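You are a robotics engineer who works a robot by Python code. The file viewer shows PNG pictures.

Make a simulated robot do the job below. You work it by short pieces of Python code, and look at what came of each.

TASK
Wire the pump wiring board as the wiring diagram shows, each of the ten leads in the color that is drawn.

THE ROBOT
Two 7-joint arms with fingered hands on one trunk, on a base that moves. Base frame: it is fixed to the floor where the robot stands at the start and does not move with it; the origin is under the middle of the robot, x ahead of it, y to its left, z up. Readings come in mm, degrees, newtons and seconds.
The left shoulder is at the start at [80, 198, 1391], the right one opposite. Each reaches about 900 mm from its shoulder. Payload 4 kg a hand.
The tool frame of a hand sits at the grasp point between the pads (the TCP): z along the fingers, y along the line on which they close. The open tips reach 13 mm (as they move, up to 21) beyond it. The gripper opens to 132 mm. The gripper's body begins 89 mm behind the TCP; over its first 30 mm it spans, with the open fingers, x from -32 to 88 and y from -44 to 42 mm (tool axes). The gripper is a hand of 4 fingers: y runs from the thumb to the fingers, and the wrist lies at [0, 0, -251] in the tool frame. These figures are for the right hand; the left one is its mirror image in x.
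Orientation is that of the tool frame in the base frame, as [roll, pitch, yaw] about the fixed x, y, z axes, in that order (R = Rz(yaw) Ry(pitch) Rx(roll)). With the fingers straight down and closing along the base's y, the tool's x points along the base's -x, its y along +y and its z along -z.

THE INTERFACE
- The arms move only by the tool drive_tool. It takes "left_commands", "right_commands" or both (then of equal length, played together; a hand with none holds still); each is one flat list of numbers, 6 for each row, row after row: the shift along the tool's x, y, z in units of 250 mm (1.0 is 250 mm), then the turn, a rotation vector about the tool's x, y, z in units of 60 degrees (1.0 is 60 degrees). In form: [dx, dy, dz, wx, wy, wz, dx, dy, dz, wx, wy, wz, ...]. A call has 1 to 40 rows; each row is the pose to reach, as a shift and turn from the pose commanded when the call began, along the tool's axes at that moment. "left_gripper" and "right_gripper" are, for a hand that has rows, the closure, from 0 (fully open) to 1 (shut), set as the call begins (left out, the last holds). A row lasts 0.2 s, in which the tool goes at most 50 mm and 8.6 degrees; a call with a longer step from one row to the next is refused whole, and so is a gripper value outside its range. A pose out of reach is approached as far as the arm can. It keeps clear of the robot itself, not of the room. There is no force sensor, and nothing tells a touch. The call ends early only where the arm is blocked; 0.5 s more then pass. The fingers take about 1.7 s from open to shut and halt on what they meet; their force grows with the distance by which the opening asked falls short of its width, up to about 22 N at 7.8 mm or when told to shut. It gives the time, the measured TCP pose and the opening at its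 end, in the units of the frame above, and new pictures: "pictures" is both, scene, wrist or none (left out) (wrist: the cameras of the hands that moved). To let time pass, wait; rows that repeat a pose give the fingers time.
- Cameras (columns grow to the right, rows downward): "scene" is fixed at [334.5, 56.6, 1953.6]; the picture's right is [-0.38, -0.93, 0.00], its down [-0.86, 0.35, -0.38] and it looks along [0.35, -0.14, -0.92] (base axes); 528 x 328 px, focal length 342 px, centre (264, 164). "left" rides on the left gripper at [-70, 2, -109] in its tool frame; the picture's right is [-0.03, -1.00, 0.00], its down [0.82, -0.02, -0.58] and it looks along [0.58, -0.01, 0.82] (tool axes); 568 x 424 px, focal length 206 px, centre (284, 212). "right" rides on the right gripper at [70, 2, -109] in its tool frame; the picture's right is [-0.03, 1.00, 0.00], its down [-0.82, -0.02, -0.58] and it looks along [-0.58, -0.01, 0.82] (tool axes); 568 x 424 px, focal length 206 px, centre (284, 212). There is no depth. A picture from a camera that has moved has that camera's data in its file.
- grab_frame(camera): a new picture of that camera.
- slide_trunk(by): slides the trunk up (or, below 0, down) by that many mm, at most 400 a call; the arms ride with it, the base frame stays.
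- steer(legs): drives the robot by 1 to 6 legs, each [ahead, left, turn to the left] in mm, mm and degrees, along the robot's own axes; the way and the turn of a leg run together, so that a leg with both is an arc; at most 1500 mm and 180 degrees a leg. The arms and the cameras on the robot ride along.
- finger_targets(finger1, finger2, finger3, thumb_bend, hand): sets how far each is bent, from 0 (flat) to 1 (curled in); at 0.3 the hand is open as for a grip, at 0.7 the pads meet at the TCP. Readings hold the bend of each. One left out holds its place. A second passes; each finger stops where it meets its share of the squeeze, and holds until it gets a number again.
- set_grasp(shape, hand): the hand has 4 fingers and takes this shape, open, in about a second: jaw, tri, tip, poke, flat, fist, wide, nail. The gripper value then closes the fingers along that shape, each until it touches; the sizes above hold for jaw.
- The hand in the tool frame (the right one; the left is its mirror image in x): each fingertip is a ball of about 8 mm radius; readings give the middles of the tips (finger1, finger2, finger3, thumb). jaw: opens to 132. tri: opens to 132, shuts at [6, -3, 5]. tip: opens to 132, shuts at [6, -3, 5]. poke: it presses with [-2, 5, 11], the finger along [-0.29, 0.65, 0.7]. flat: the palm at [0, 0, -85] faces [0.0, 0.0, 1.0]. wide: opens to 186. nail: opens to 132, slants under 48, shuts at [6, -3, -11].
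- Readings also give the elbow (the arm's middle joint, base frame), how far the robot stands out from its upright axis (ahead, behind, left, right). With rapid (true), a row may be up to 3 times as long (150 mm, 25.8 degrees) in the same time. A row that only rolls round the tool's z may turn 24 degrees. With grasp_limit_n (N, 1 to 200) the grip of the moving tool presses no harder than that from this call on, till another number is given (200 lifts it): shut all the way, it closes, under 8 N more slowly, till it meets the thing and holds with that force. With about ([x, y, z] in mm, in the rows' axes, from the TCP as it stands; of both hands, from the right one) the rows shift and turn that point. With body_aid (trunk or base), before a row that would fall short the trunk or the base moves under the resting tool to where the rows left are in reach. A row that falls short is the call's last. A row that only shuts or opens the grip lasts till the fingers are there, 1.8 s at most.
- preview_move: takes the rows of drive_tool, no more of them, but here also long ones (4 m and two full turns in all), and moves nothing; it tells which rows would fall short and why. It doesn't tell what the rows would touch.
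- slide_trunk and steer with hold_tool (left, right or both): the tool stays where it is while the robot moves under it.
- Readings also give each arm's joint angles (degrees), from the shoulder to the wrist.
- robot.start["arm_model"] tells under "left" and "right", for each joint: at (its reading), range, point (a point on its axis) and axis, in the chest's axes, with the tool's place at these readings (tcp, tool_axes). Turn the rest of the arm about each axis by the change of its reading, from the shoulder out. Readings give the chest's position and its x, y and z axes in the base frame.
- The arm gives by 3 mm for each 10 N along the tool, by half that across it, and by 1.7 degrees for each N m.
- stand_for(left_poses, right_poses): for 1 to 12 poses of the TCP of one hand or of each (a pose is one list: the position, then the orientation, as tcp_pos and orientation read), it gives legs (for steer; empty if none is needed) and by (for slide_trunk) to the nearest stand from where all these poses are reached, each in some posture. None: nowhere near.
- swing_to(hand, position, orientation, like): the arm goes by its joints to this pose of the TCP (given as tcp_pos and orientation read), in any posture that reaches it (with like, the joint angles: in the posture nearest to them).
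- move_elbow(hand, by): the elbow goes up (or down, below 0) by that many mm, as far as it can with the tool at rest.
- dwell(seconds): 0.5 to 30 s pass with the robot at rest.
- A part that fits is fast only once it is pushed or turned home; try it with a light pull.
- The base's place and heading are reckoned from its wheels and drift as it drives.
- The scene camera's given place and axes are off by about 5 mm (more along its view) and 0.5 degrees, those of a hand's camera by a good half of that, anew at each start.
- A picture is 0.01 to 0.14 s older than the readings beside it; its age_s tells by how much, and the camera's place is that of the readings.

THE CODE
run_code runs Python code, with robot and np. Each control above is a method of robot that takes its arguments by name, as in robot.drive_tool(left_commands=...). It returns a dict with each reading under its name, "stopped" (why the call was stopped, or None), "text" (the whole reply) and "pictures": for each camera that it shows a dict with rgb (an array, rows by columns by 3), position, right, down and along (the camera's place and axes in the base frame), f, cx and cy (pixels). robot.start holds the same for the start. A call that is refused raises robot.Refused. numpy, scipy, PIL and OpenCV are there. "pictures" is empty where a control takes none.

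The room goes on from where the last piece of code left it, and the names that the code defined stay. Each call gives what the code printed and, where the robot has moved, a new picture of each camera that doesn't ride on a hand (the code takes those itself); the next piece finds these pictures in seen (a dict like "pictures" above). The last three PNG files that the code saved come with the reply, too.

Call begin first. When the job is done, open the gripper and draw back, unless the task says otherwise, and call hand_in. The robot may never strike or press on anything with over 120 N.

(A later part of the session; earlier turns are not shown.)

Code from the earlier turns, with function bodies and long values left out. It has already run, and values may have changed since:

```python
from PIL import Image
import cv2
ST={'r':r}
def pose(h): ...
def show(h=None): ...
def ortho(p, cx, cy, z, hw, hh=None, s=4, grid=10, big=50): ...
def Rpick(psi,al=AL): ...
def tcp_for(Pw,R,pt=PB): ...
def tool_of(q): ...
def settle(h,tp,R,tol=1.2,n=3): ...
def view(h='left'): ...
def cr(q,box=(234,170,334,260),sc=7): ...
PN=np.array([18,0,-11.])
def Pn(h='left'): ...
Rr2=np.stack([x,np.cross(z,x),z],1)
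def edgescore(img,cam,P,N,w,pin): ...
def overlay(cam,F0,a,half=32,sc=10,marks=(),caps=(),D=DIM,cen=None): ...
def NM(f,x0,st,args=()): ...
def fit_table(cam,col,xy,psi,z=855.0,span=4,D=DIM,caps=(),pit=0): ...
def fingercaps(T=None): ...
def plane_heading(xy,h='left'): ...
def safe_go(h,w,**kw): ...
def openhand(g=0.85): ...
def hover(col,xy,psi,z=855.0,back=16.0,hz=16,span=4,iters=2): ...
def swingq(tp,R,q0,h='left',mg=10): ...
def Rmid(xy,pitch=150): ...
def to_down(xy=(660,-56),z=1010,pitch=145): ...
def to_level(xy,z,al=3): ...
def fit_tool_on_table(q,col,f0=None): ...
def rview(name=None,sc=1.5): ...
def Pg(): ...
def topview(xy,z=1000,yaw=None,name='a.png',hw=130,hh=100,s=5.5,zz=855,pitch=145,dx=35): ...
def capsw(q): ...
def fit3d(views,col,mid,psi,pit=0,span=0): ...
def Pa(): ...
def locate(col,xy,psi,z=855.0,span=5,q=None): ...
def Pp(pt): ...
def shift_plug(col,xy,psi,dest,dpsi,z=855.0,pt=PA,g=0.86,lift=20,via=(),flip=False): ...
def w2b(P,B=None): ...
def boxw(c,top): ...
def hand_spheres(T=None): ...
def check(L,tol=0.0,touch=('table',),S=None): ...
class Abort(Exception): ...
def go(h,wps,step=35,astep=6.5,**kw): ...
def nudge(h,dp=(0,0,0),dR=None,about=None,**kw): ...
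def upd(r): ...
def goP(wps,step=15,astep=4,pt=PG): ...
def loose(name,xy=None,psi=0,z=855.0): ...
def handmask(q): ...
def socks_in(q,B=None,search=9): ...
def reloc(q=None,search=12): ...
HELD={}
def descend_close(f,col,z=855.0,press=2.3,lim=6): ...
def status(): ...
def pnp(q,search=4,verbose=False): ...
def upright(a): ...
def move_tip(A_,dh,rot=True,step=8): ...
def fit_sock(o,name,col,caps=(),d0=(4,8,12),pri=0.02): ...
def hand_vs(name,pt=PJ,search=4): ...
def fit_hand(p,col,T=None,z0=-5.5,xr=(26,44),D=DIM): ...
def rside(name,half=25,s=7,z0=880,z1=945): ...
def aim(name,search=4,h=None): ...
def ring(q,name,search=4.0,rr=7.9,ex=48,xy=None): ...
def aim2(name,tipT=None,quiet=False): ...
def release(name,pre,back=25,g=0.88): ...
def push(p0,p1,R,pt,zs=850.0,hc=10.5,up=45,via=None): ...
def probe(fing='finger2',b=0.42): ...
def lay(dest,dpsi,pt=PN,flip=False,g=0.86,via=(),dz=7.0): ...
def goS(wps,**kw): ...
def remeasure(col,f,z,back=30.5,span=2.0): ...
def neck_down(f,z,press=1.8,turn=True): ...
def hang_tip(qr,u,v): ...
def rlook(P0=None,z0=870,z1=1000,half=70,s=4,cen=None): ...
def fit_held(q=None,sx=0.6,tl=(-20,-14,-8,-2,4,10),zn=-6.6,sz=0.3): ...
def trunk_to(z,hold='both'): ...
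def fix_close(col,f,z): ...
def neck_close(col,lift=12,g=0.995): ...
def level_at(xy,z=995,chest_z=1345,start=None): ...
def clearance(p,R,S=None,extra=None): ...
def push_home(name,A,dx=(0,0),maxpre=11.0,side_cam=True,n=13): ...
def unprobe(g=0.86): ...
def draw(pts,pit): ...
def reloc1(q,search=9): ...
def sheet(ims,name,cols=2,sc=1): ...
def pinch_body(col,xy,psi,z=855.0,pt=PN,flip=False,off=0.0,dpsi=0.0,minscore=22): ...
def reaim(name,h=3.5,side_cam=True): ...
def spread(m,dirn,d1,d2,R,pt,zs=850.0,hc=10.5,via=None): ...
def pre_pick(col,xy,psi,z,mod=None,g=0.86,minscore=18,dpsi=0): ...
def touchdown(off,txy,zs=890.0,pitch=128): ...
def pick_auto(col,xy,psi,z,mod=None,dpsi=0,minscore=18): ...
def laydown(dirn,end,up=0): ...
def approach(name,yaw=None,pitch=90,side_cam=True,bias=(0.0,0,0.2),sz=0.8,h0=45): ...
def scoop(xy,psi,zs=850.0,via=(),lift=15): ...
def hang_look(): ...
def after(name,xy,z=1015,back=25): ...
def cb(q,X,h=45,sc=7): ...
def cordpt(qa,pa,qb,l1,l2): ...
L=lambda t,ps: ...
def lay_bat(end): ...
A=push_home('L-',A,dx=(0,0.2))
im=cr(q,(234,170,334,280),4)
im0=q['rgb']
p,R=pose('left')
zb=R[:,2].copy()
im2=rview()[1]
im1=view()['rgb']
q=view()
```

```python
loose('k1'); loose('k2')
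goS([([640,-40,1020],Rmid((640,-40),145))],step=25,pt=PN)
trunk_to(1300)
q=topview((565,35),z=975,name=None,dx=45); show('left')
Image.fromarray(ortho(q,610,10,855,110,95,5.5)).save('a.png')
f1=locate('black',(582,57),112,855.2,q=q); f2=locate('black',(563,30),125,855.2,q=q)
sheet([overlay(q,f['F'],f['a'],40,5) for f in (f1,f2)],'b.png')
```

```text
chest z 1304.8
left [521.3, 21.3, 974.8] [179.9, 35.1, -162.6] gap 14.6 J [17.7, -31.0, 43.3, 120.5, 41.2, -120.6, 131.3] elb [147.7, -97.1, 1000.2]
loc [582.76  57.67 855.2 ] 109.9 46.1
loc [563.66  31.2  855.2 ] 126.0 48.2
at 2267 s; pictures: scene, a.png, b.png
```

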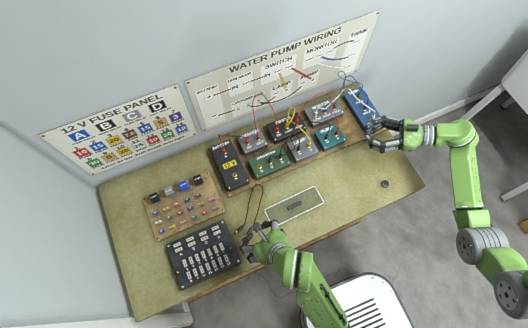

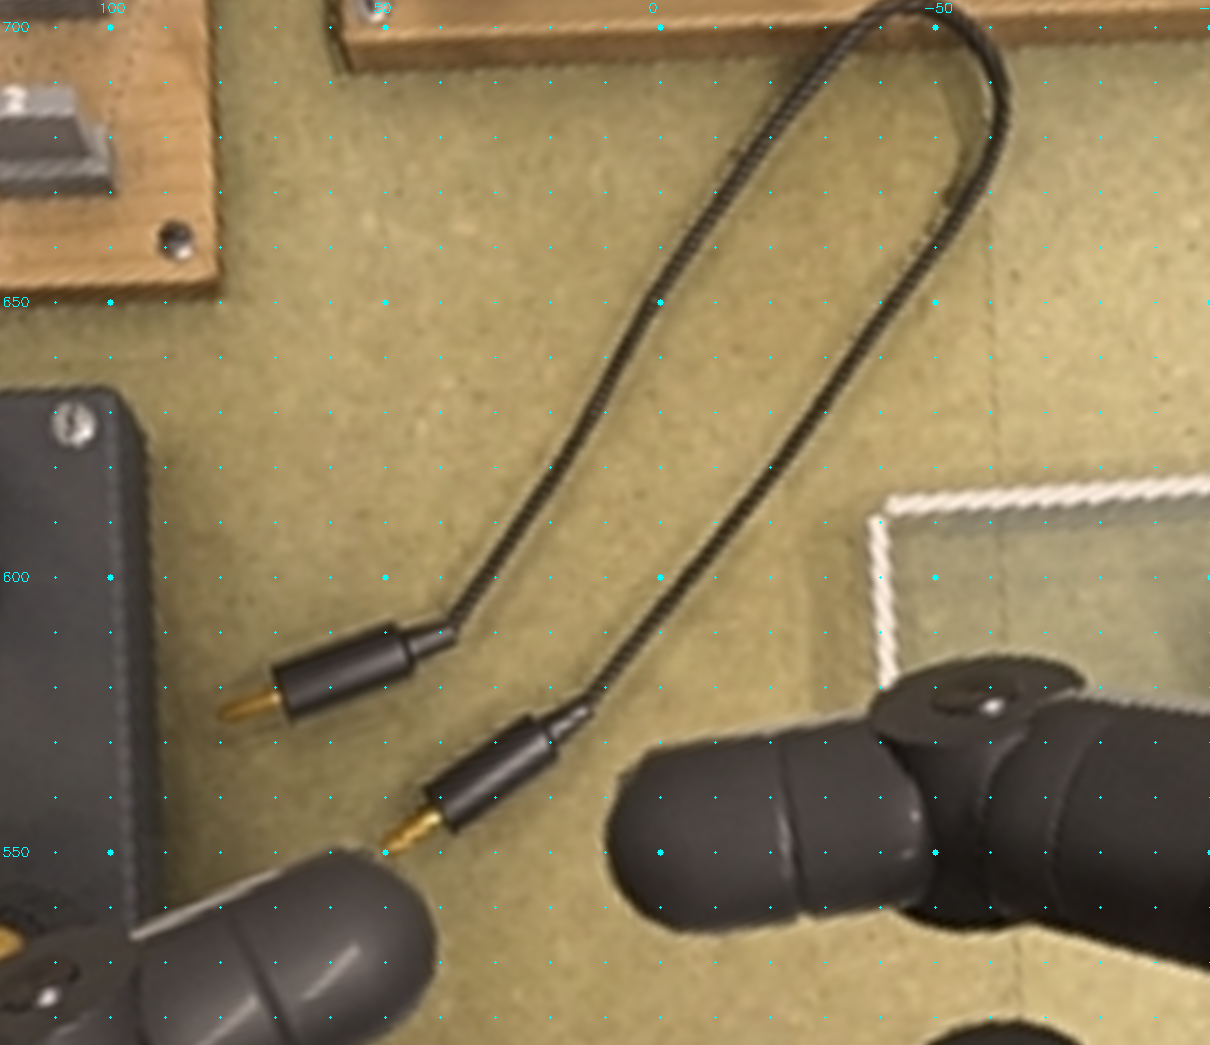

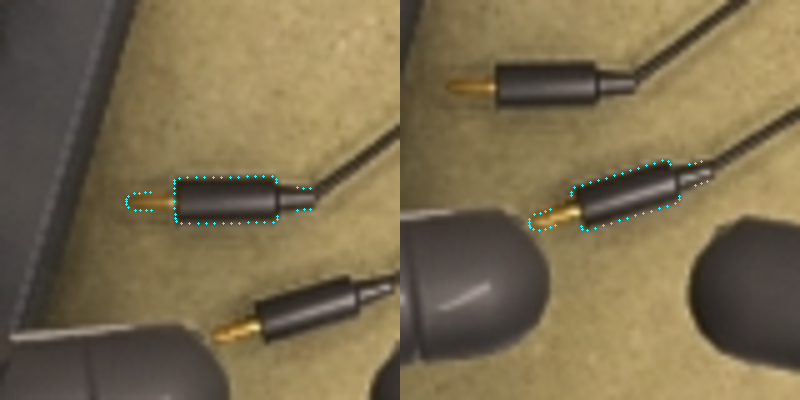

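```python
openhand(0.86)
pt=probe(); print(pt)
R=Rpick(188,0)
print(clearance(tcp_for([571,47.5,860.5],R,pt),R)[:4]); print(clearance(tcp_for([598,50,860.5],R,pt),R)[:4])
if pt[1]>45:
    spread((571,47.5),5,25,0,R,pt,via=[([572,47,950],Rpick(192,-15))])
    unprobe()
    q=topview((575,40),z=960,name=None,dx=45)
    Image.fromarray(ortho(q,610,20,855,100,85,5.5)).save('a.png')
```

```text
fingers 19.6 [0.7, 0.42, 0.7, 0.56] [[-18.1, 17.7, -11.0], [17.8, 53.8, 4.8], [18.0, -16.9, -11.1], [-17.5, -16.9, -10.7]]
[18.  53.8  4.8]
[(2.0, 'table', [18.0, 54.0, 5.0]), (4.2, 'cover', [18.0, -27.0, -15.0]), (33.6, 'fpanel', [18.0, 56.0, -15.0]), (41.7, 'handle', [18.0, -54.0, -47.0])]
[(2.0, 'table', [18.0, 54.0, 5.0]), (4.6, 'cover', [18.0, -27.0, -15.0]), (32.2, 'fpanel', [18.0, 56.0, -15.0]), (43.1, 'tray', [-18.0, 39.0, -20.0])]
probe down [573.56  48.48 861.59]
pushed [598.46  49.37 862.09]
nail 17.8 [0.7, 0.7, 0.7, 0.54] [[-18.0, 17.4, -11.1], [17.8, 17.2, -11.6], [17.8, -17.5, -10.9], [-19.0, -16.5, -11.4]]
at 2290 s; pictures: scene, a.png
```

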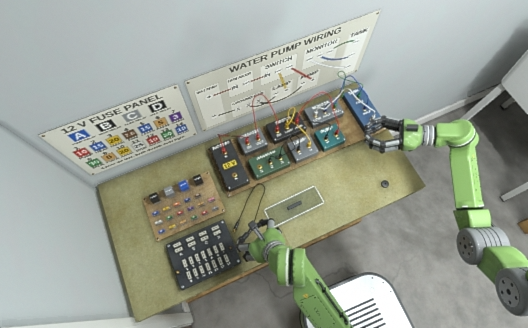

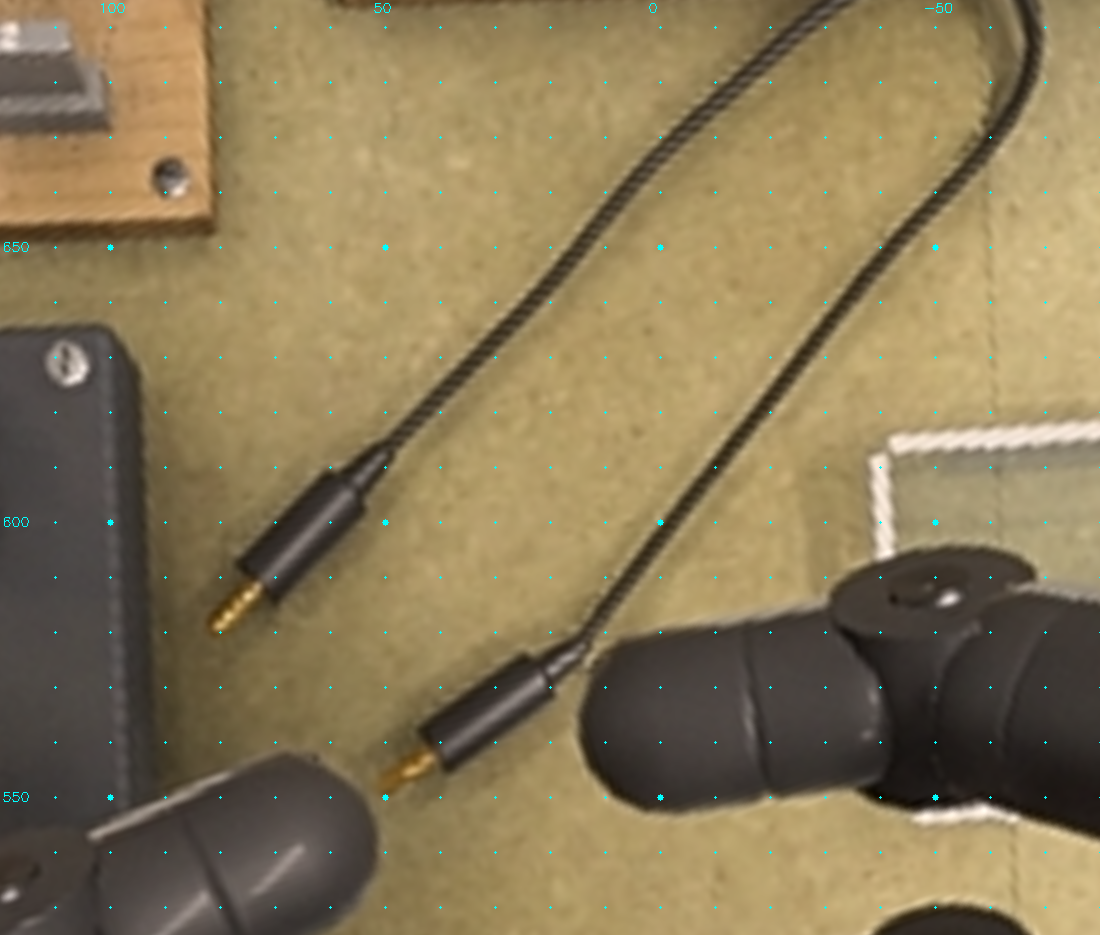

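```python
loose('k1',(565,31.5),124)
R=Rpick(135,0); print(clearance(tcp_for([610.6,52,856.4],R,PN),R)[:5])
goS([([600,45,940],Rpick(165,-12))],step=15,astep=6,pt=PN)
pick_auto('black',(597.5,65),135,855.2,minscore=16)
```

```text
[(-1.7, 'table', [18.0, -18.0, -11.0]), (1.8, 'L:k1:3', [18.0, -38.0, -20.0]), (2.4, 'L:k1:2', [18.0, -38.0, -20.0]), (6.0, 'L:k1:1', [18.0, -38.0, -20.0]), (7.1, 'fpanel', [18.0, 38.0, -20.0])]
fit [599.6  64.2 855.2] 135.4 score 32.5 err [ 0.92 -1.34] 0.3
fit [599.62  63.44 855.2 ] 135.0 score 34.5 err [ 0.81 -0.62] -0.6
down [612.16  49.17 857.84]
fit [599.79  62.82 855.2 ] 135.8 score 33.5 err [0.58 1.14] 0.2
left [625.0, 36.5, 846.9] [-179.8, 0.2, 135.5] gap 18.3 J [16.1, 8.2, 41.7, 53.7, 47.4, -130.2, 77.0] elb [329.5, -42.8, 1062.2]
nail 0.0 [0.75, 0.74, 0.75, 0.62] [[-17.3, 5.7, -9.9], [17.4, 8.1, -10.7], [18.8, -7.8, -11.2], [-18.7, -7.2, -11.0]]
nail 0.0 [0.75, 0.75, 0.75, 0.84] [[-17.3, 5.7, -9.9], [17.4, 8.1, -10.7], [18.0, -7.7, -10.8], [-18.7, -7.2, -11.0]]
held: front,y,tilt,yaw,z [49.88  0.51 -8.53  0.16 -6.52] tip [ 61.39   0.63 -13.03] 28.7
at 2303 s; pictures: scene, a.png, b.png
```

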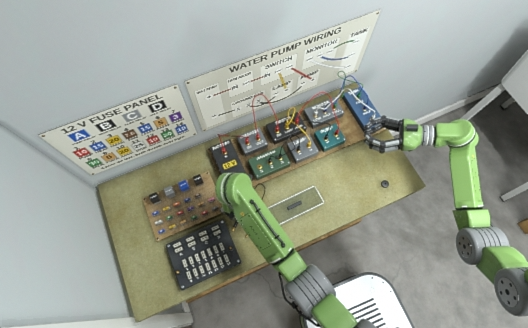

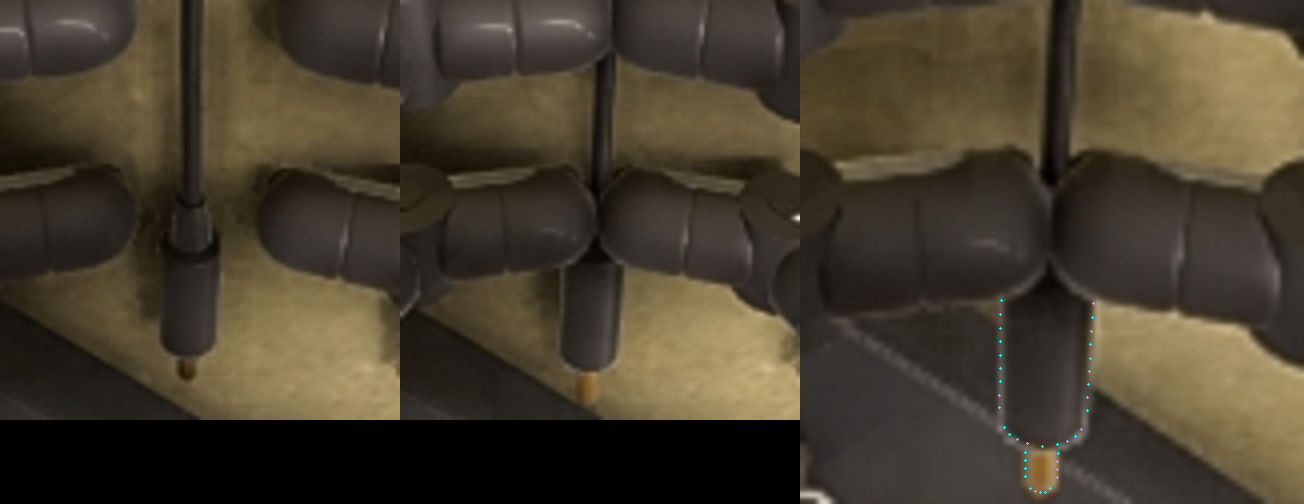

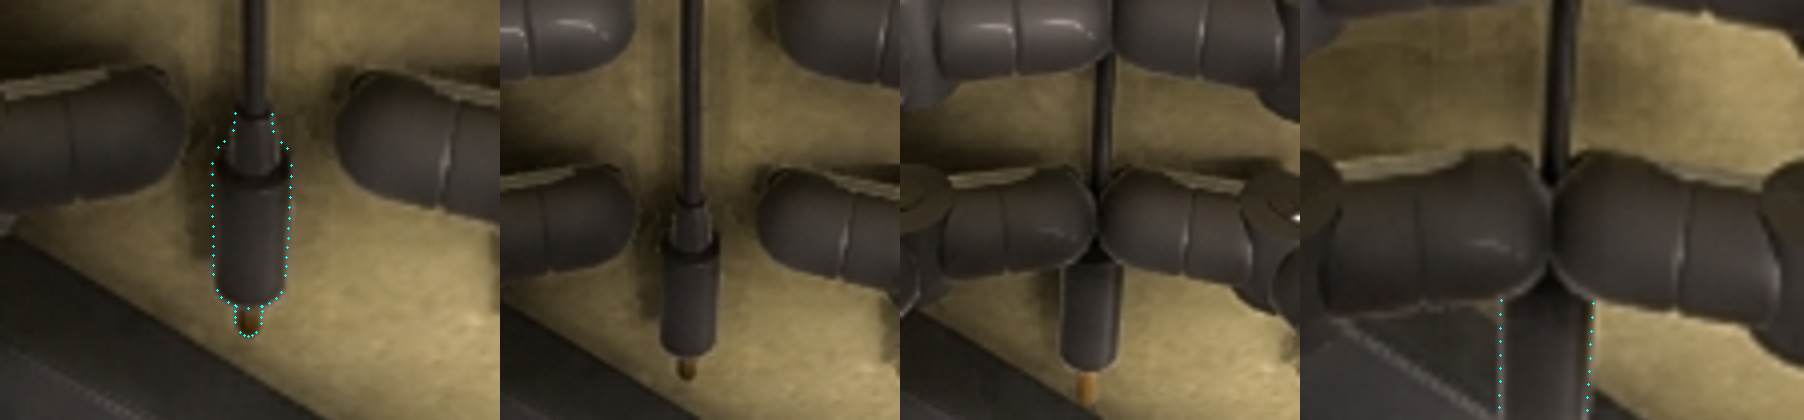

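```python
loose('k1')
goS([([612,40,940],Rpick(145,-5)),([612,25,990],Rpick(170,-20)),([615,15,1040],Rmid((615,15),145))],step=12,astep=5,pt=PN)
trunk_to(1395)
goS([([618,12,1130],Rmid((618,12),135)),([630,12,1175],Rmid((630,12),130)),([660,12,1205],Rmid((660,12),128))],step=10,astep=5,pt=PN); show('left')
print(safe_go('right',[(np.array([668,-400,1040.]),Rr2),(np.array([660,-275,1035.]),Rr2)],step=25)); show('right')
ex,q=hang_look()
```

```text
chest z 1387.5
pose err [-2.7   0.07  1.65] 0.4 []
left [680.6, 16.6, 1211.7] [179.7, 52.1, -168.2] gap 0.0 J [12.1, -18.9, 73.0, 84.9, 32.8, -104.9, 123.1] elb [263.9, -71.4, 1160.5]
True
right [661.0, -276.0, 1035.0] [-178.5, 75.5, -119.4] gap 11.9 J [-0.7, -13.3, 39.7, 71.9, -131.6, 73.6, -3.4] elb [225.5, -488.1, 1088.4]
[ 660.09   13.41 1204.25] [0.98 0.21 0.  ]
at 2322 s; pictures: scene, a.png
```

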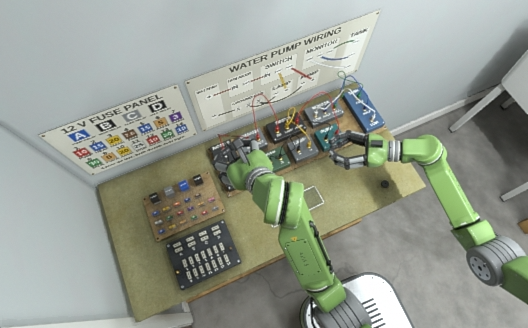

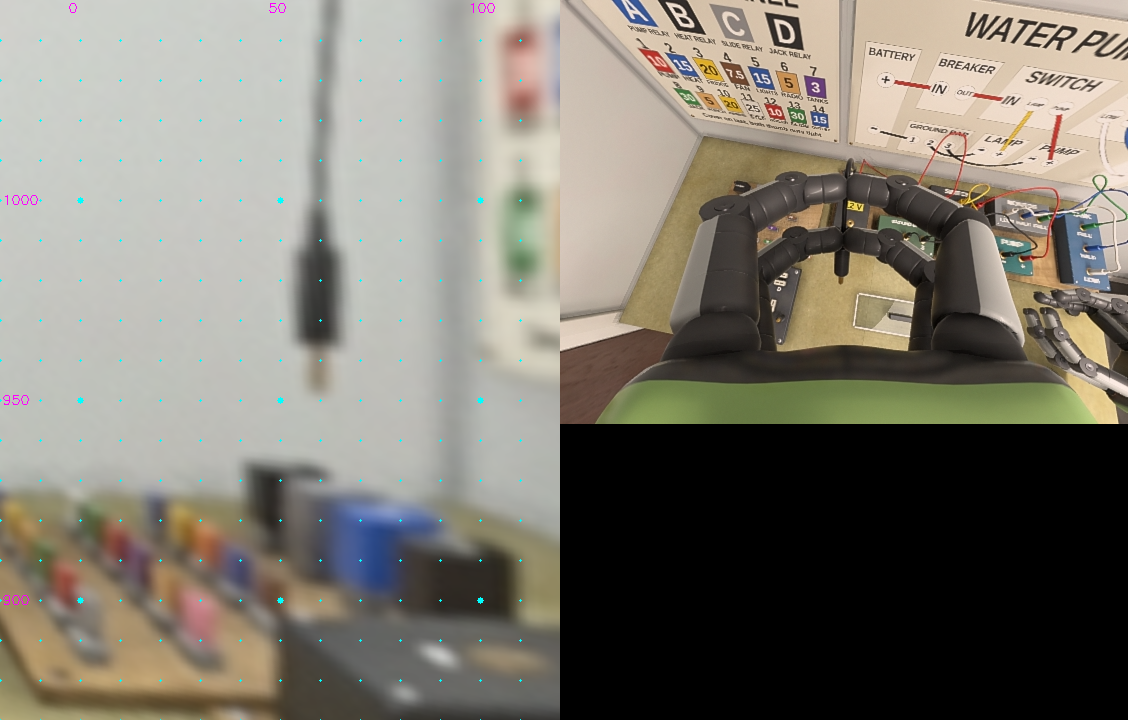

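```python
touchdown(np.r_[ex[:2]*60,-252],(730,34))
```

```text
P [ 671.43   20.96 1144.  ]
left [689.2, 24.2, 1153.5] [179.8, 52.3, -167.7] gap 0.0 J [12.6, -19.8, 65.7, 85.3, 28.1, -94.3, 118.4] elb [248.8, -72.3, 1132.9]
at 2329 s; pictures: scene, a.png
```

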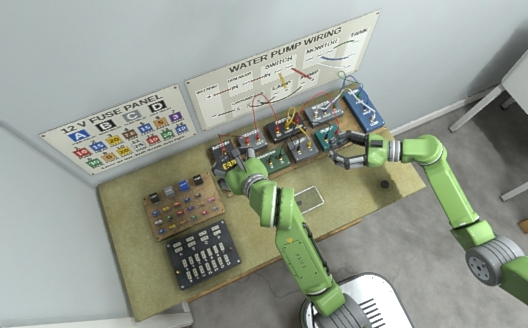

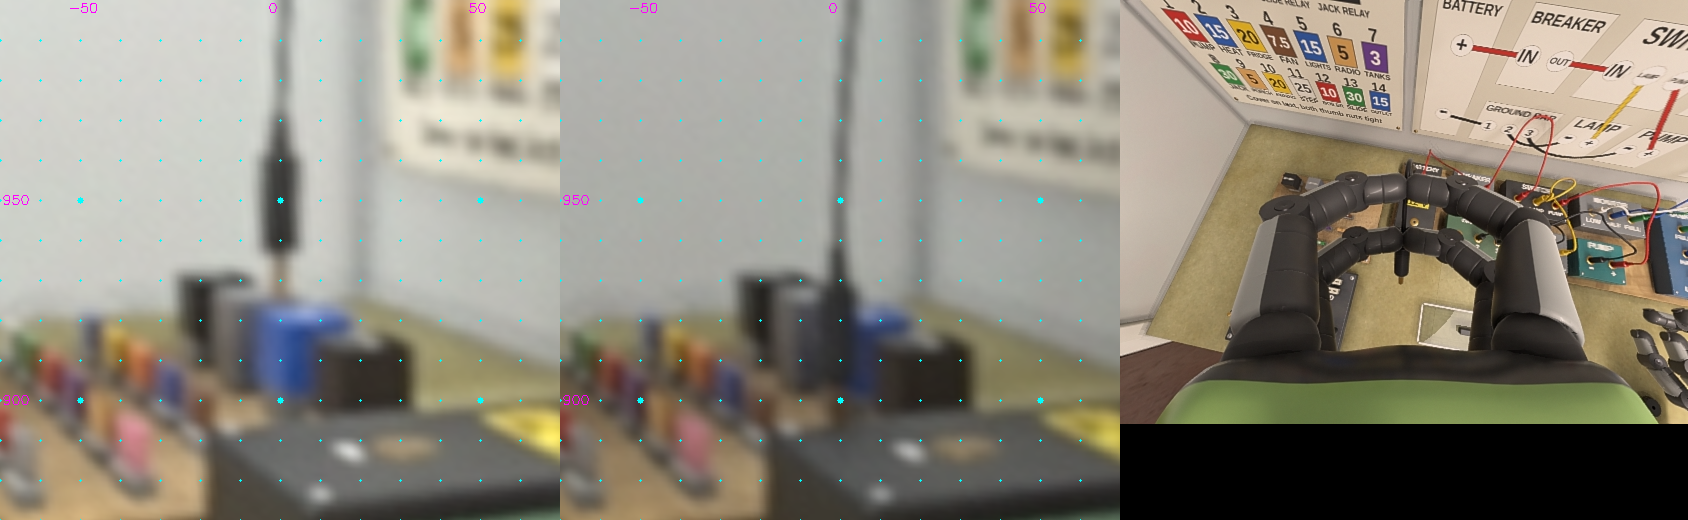

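```python
nudge('left',[2,-1,-2],step=3,hold=1)
P=Pn(); draw([P+[14,-5,0],P+[30,-11,-4],P+[46,-18,-20],P+[60,-32,-52],P+[66,-52,-92],np.array([735,-62,1005.])],[128,126,123,117,106,94]); show('left')
upd(robot.dwell(seconds=0.5)); q=view(); o=fit_held(q,sx=1.2,sz=0.8)
print(safe_go('right',[(np.array([668,-270,1005.]),Rr2)],step=20))
sheet([cv2.resize(q['rgb'],None,fx=2,fy=2,interpolation=cv2.INTER_CUBIC),o['im'],rlook(cen=(750,10,0),z0=870,z1=1000,half=80,s=4)],'a.png')
```

```text
pose err [ 0.34  1.6  -2.83] 0.4 []
left [746.5, -61.5, 1022.1] [-179.8, 85.6, -177.0] gap 0.0 J [3.6, -15.8, 29.7, 78.1, 7.6, -7.2, 86.1] elb [193.6, -92.0, 1066.1]
held: front,y,tilt,yaw,z [50.88  0.23 -5.96  1.18 -6.54] tip [ 62.62   1.14 -11.2 ] 35.0
pose err [-2.3  2.6  0. ] 0.2 []
True
at 2337 s; pictures: scene, a.png
```

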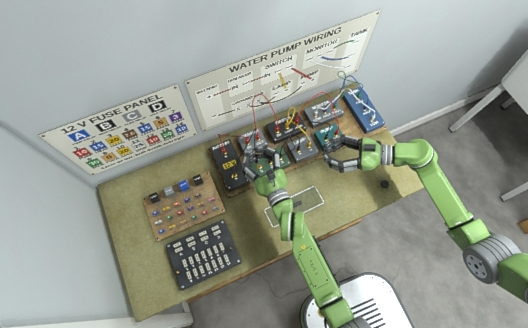

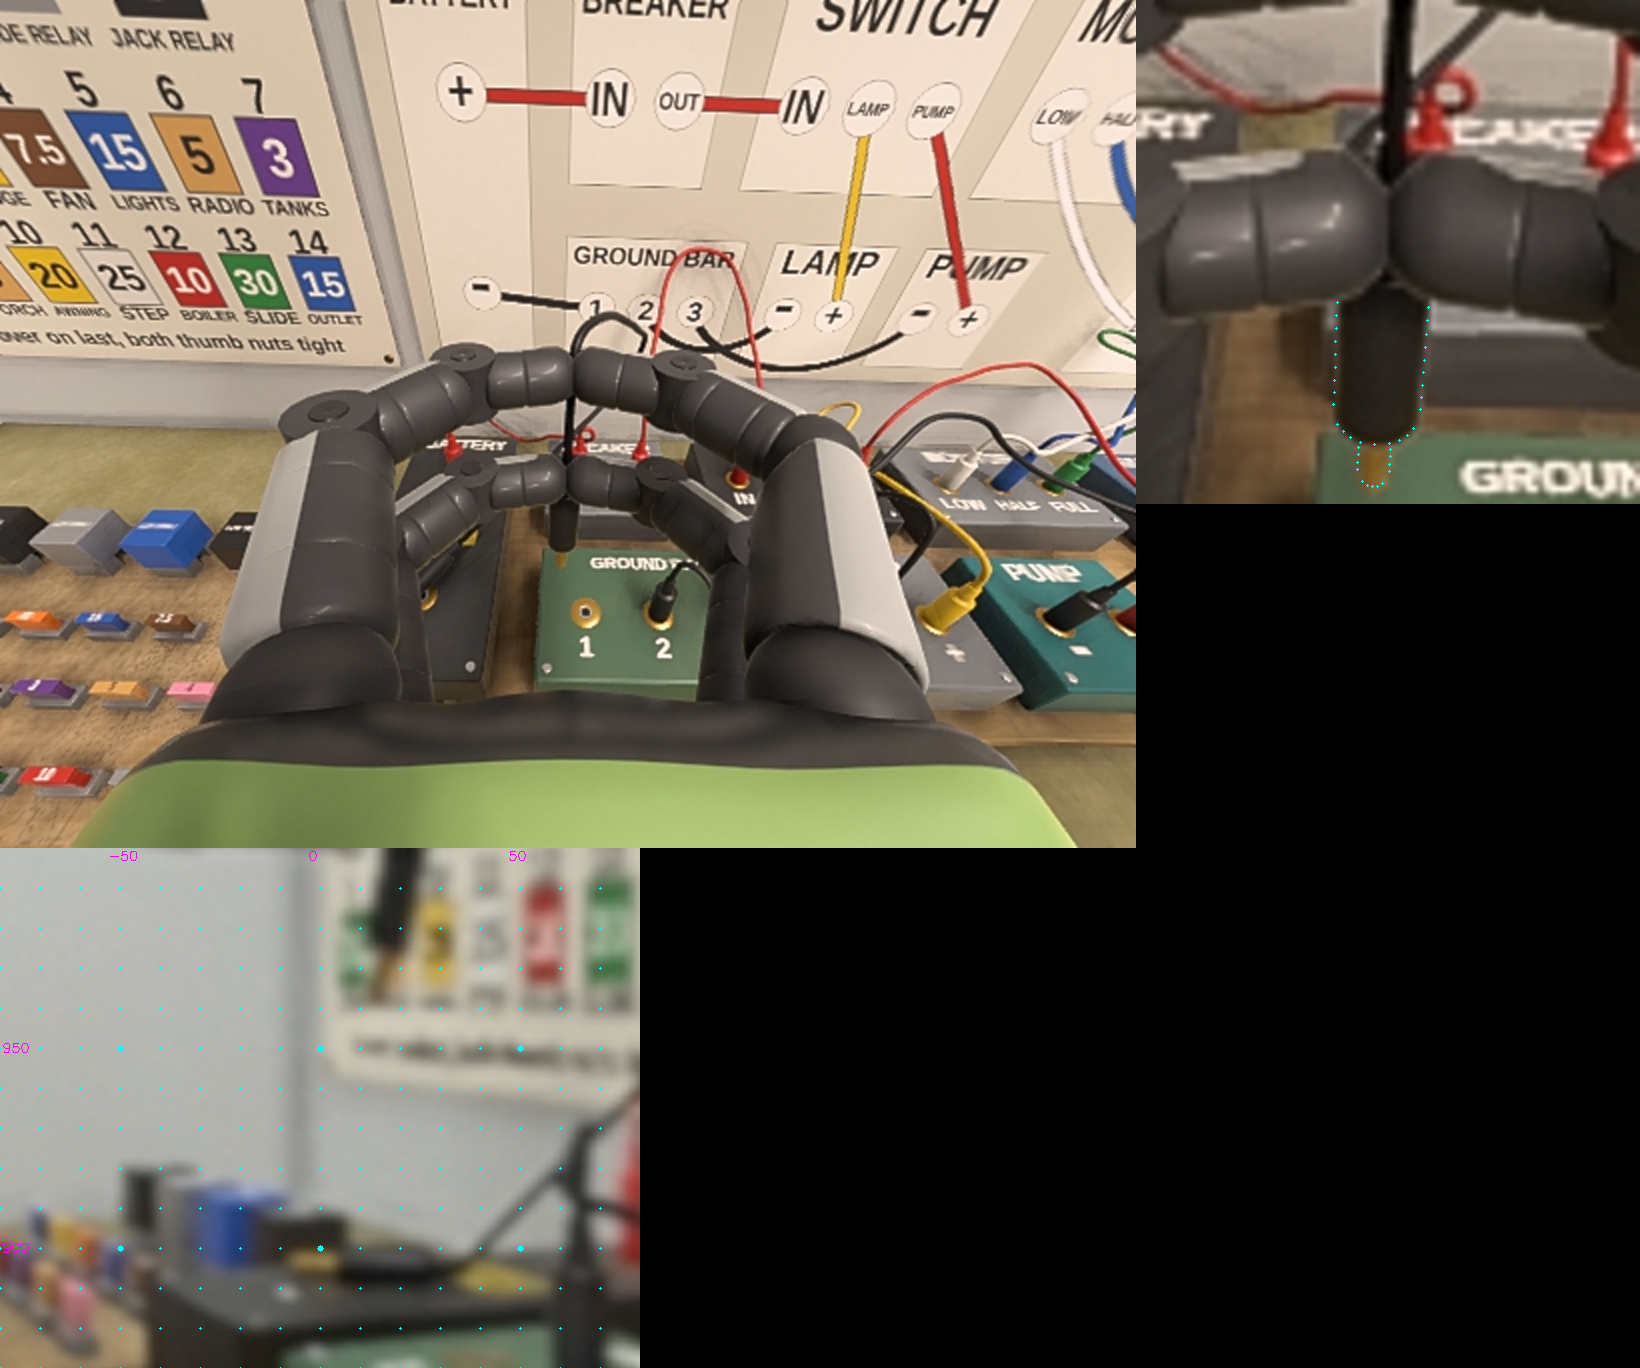

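```python
trunk_to(1360)
t1=HELD['fit']['tip'].copy()
A=approach('G1',pitch=93,h0=50)
```

```text
chest z 1362.4
clear at home [(3.7, 'plug G2', [18.0, -29.0, -20.0]), (22.2, 'gnd', [18.0, -29.0, -20.0]), (22.9, 'bat', [18.0, 43.0, -47.0])]
left [759.8, -75.7, 970.8] [179.1, 87.3, -179.2] gap 0.0 J [1.9, -9.6, 22.0, 76.0, -6.3, -1.1, 96.8] elb [201.5, -90.7, 1028.2]
held: front,y,tilt,yaw,z [50.36  0.42 -6.81  1.08 -6.17] tip [ 62.04   1.24 -11.43] 26.8
AIM G1 ring [1.3 0.1] 46 | tip err [ 2.3 -0.1] h 20.3 | neck err [-4.5  0.5] h 64.1
AIM G1 ring [ 0.7 -0.4] 42 | tip err [-1.1 -0.6] h 6.7 | neck err [-7.9  0. ] h 50.4
AIM G1 ring [ 0.3 -0.5] 45 | tip err [-0.4 -0.1] h 3.7 | neck err [-7.3  0.6] h 47.4
at 2343 s; pictures: scene, a.png
```

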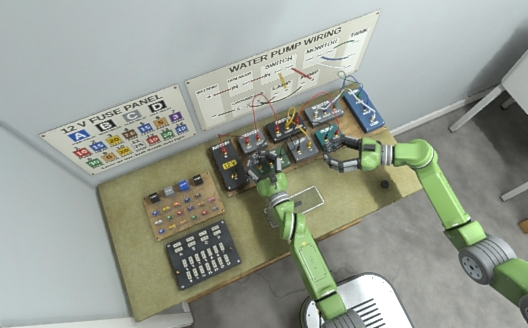

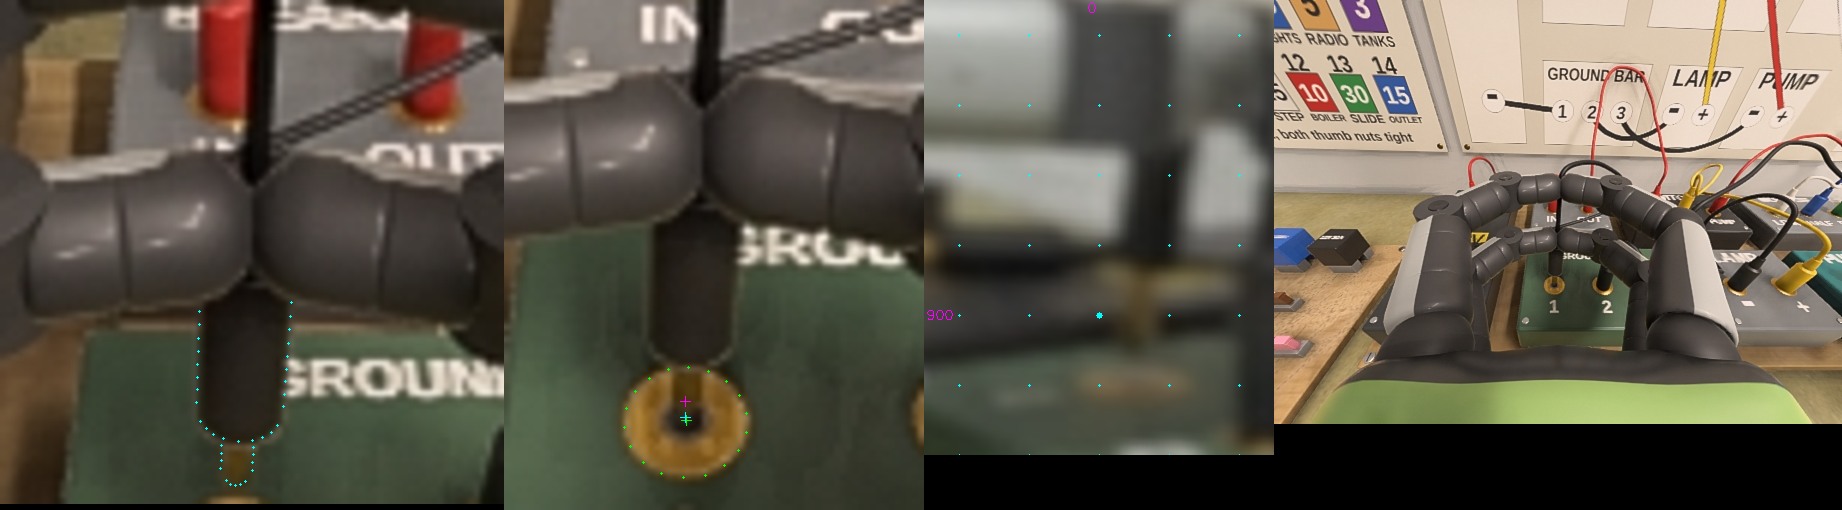

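```python
A=push_home('G1',A,dx=(0.1,0.1)); print(A['ok'])
p,R=pose('left'); print(clearance(p,R)[:3])
```

```text
k 0 depth 2.1 neck h 41.6 pre -0.1 neck err [-7.   0.8]
k 1 depth 2.3 neck h 41.5 pre 2.7 neck err [-4.8  0.9]
k 2 depth 3.2 neck h 40.6 pre 4.8 neck err [-4.4  0.5]
k 3 depth 5.8 neck h 38.0 pre 5.2 neck err [-3.3  0.4]
k 4 depth 5.4 neck h 38.3 pre 8.6 neck err [-0.9 -0.4]
k 5 depth 5.9 neck h 37.9 pre 10.6 neck err [-1.1  0. ]
k 6 depth 6.5 neck h 37.2 pre 10.3 neck err [-0.8  0.8]
k 7 depth 6.5 neck h 37.2 pre 11.0 neck err [-0.8  0.9]
k 8 depth 9.2 neck h 34.6 pre 8.4 neck err [ 0.  -0.1]
k 9 depth 10.6 neck h 33.1 pre 9.6 neck err [ 0.4 -0.3]
k 10 depth 10.7 neck h 33.1 pre 10.9 neck err [ 0.1 -0.4]
k 11 depth 10.7 neck h 33.1 pre 11.0 neck err [-0.  -0.2]
k 12 depth 10.7 neck h 33.1 pre 11.0 neck err [-0.  -0.2]
False
[(2.5, 'plug G2', [18.0, -29.0, -20.0]), (22.7, 'gnd', [18.0, -45.0, -47.0]), (23.1, 'bat', [18.0, 44.0, -47.0])]
at 2355 s; pictures: scene, a.png
```

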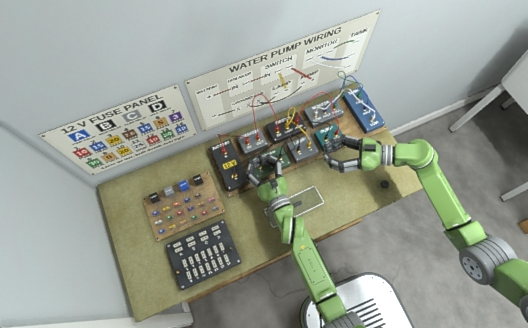

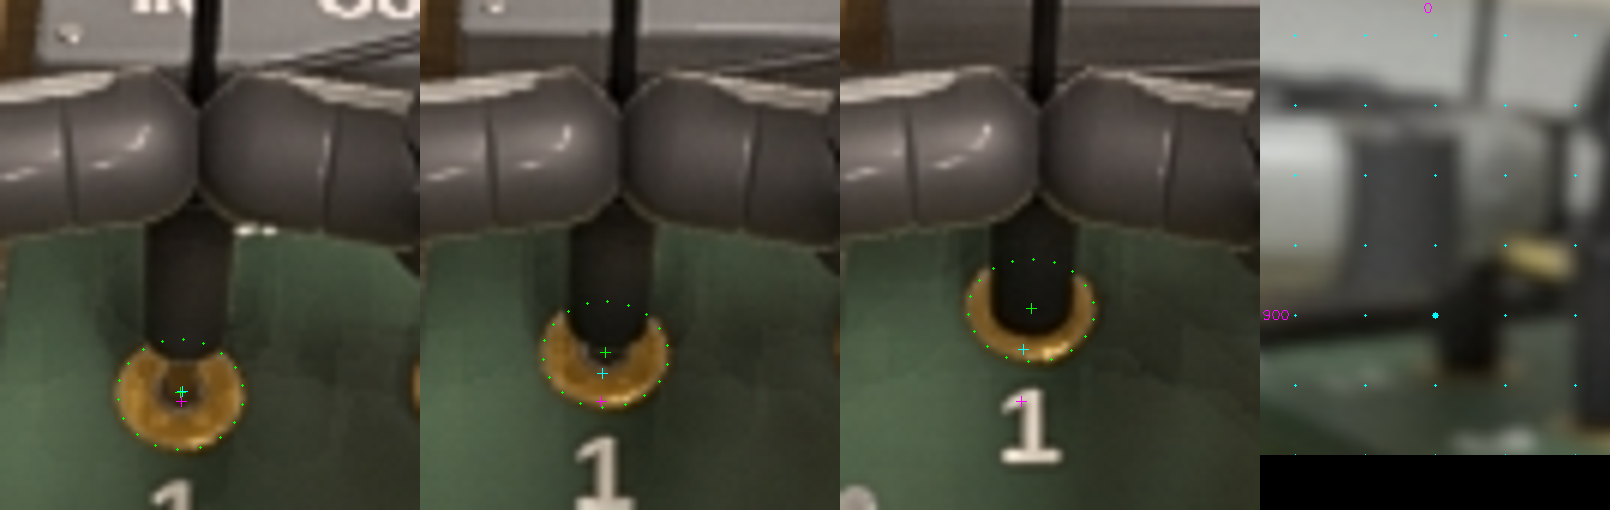

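```python
h0=-A['en'][2]
nudge('left',[0,0,-3.5],step=2,hold=3); A2=aim2('G1'); h1=-A2['en'][2]; ST['pre']+=3.5-(h0-h1); print(h0,h1,ST['pre'])
sheet([A['im'],A2['im'],rside('G1')[0]],'a.png',cols=3)
```

```text
AIM G1 ring [-0.3 -0.3] 35 | tip err [ 5.2 -0.3] h -12.5 | neck err [-0.8  0.3] h 31.4
33.07894961906379 31.394265908996317 12.832614938972483
at 2356 s; pictures: scene, a.png
```

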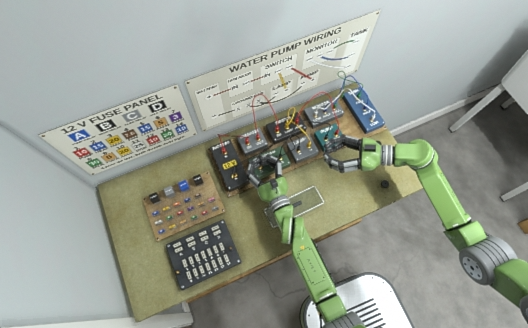

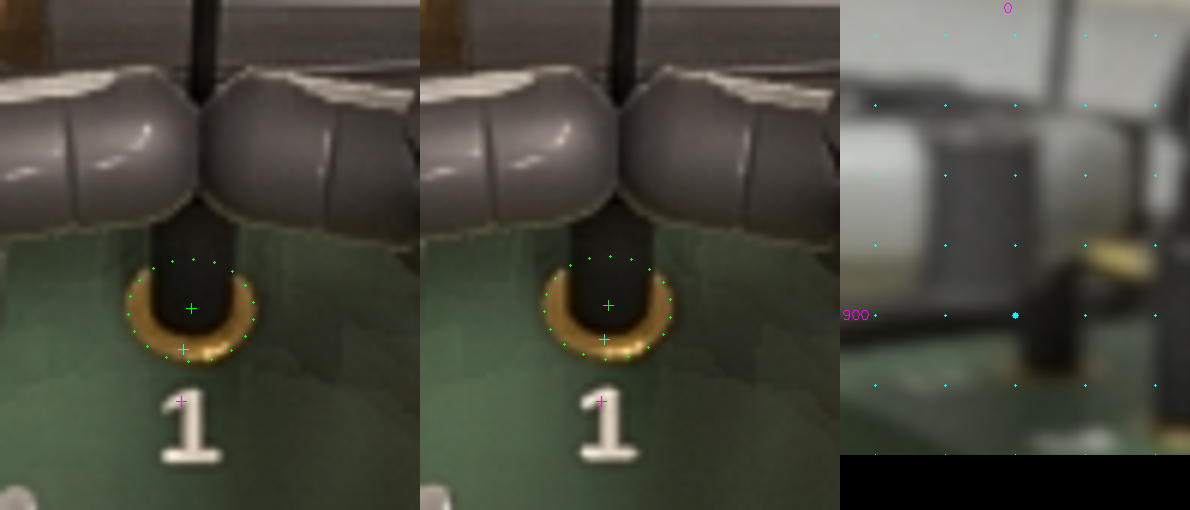

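```python
q=release('G1',13.3,g=0.915); im=cr(q,(234,170,334,280),4); im0=q['rgb']
p,R=pose('left'); zb=R[:,2].copy(); zb[2]=0
nudge('left',-zb*6+[0,0,75],step=12); im1=view()['rgb']
print(to_down((675,-10),1015)); upd(robot.dwell(seconds=0.5)); q=view()
sheet([cv2.resize(q['rgb'],None,fx=2.2,fy=2.2,interpolation=cv2.INTER_CUBIC),np.vstack([im0,im1])],'a.png'); show('left')
Image.fromarray(ortho(q,780,-20,895,100,70,6)).save('b.png')
```

```text
swing [   9.   -8.   53.   79.   34. -108.  124.] -> [9.6, -2.6, 38.5, 88.0, 34.9, -108.1, 124.4]
True
left [692.7, -5.7, 1020.6] [-179.9, 34.9, -171.1] gap 11.6 J [9.6, -2.5, 38.6, 88.1, 34.9, -108.2, 124.4] elb [279.5, -70.6, 1085.0]
at 2365 s; pictures: scene, a.png, b.png
```

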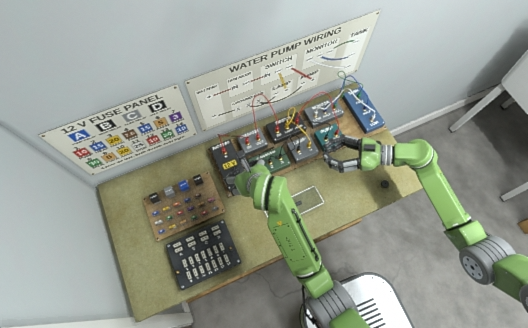

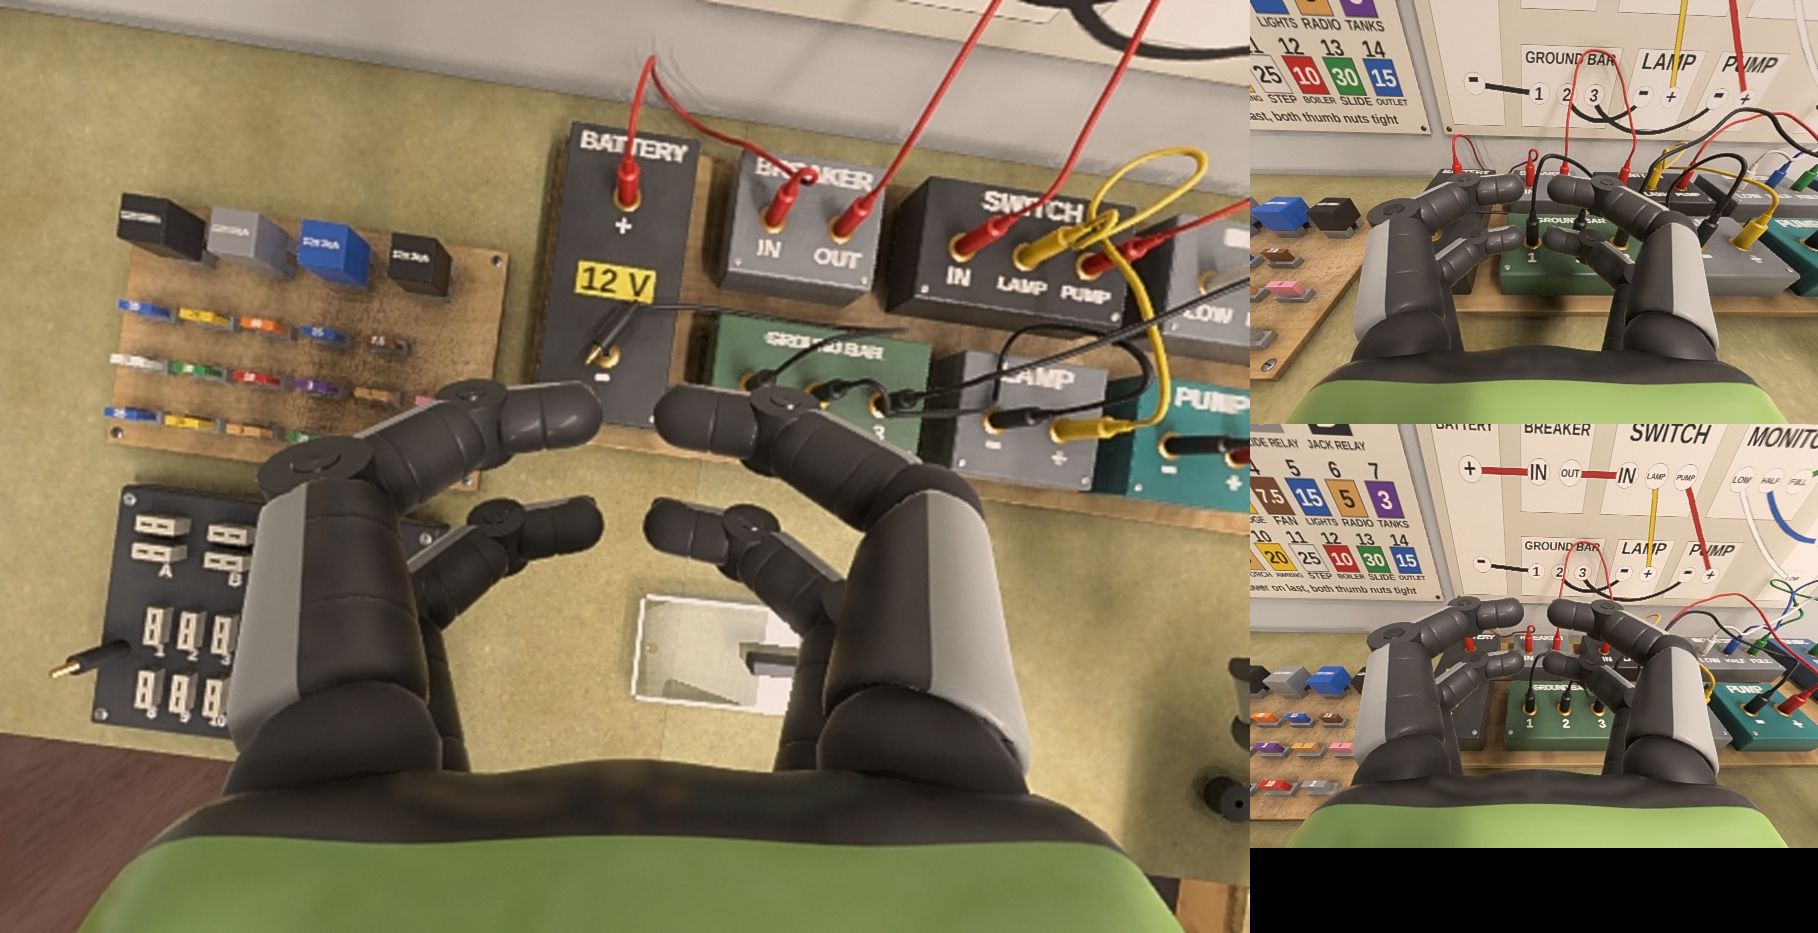

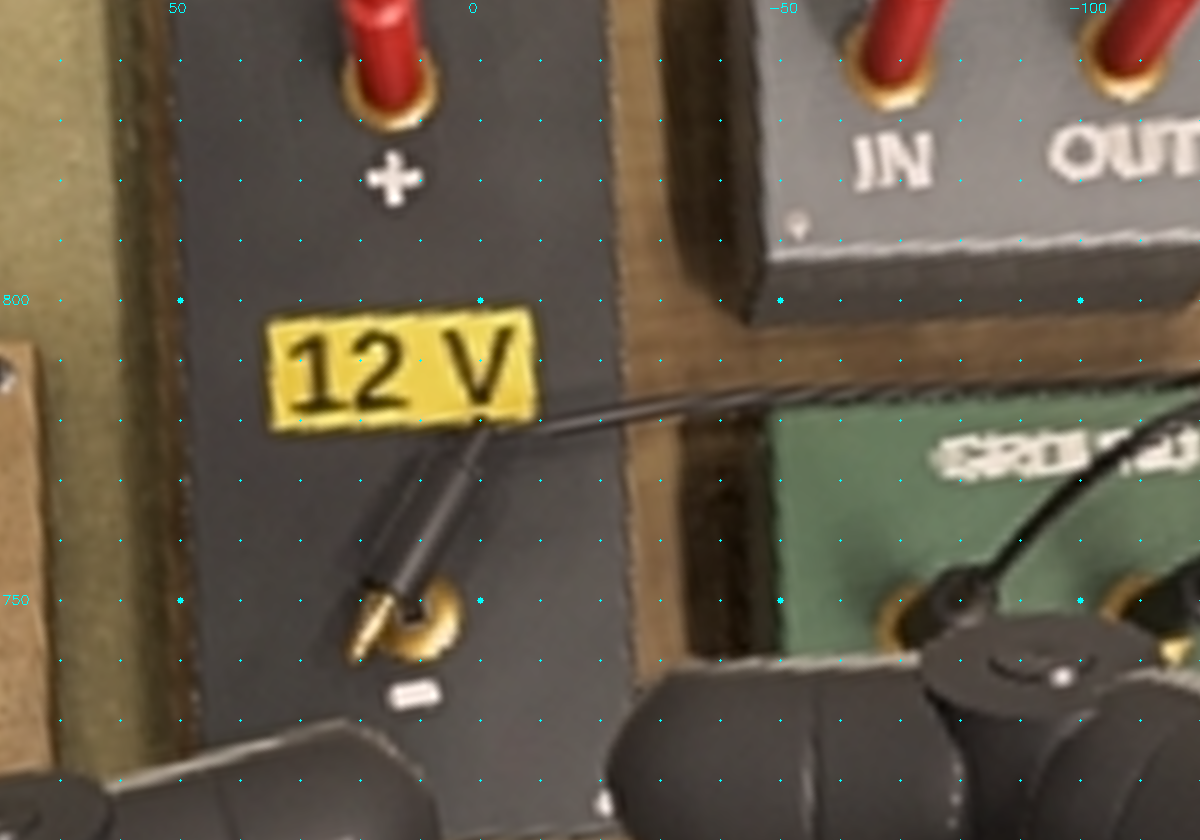

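```python
trunk_to(1295); openhand(0.86)
for ps in (150,108): 
    R=Rpick(ps,0); print(ps,clearance(tcp_for([776,0.4,898],R,PN),R)[:4])
pt=probe('finger3'); print(pt)
R=Rpick(188,0); ST['touch']=('table','bat')
print(clearance(tcp_for([744.7,-0.7,900.5],R,pt),R)[:3]); print(clearance(tcp_for([754,18,900.5],R,pt),R)[:3])
if pt[1]<-45:
    goP([([735,-5,975],Rpick(188,-12)),([744.7,-0.7,935],R)],step=15,pt=pt); settle('left',tcp_for([744.7,-0.7,935],R,pt),R); q=view()
    print(tool_of(q)[0]+tool_of(q)[1]@pt)
    sheet([ortho(q,765,5,895.3,50,45,8),q['rgb']],'a.png')
```

```text
chest z 1299.7
150 [(-2.0, 'plug BAT+', [-18.0, 47.0, -33.0]), (-0.2, 'bat', [18.0, 17.0, -11.0]), (8.6, 'gnd', [-18.0, -38.0, -20.0]), (11.4, 'brk', [-18.0, -27.0, -15.0])]
108 [(-0.2, 'bat', [18.0, 17.0, -11.0]), (2.5, 'plug BAT+', [18.0, 54.0, -47.0]), (4.8, 'gnd', [-18.0, -17.0, -11.0]), (11.9, 'plug G1', [-18.0, -46.0, -33.0])]
fingers 19.0 [0.7, 0.7, 0.42, 0.56] [[-18.8, 18.1, -11.2], [18.1, 17.1, -10.8], [18.7, -53.9, 4.5], [-18.0, -16.8, -10.6]]
[ 18.  -53.9   4.5]
[(2.0, 'bat', [18.0, -54.0, 4.0]), (21.1, 'relays', [-18.0, 39.0, -20.0]), (34.0, 'board', [18.0, -54.0, 4.0])]
[(2.0, 'bat', [18.0, -54.0, 4.0]), (15.1, 'relays', [-18.0, 28.0, -15.0]), (28.6, 'fuses', [18.0, 17.0, -11.0])]
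pose err [ 1.98 -2.08 -1.2 ] 0.2 []
[743.32   0.   935.25]
at 2375 s; pictures: scene, a.png
```

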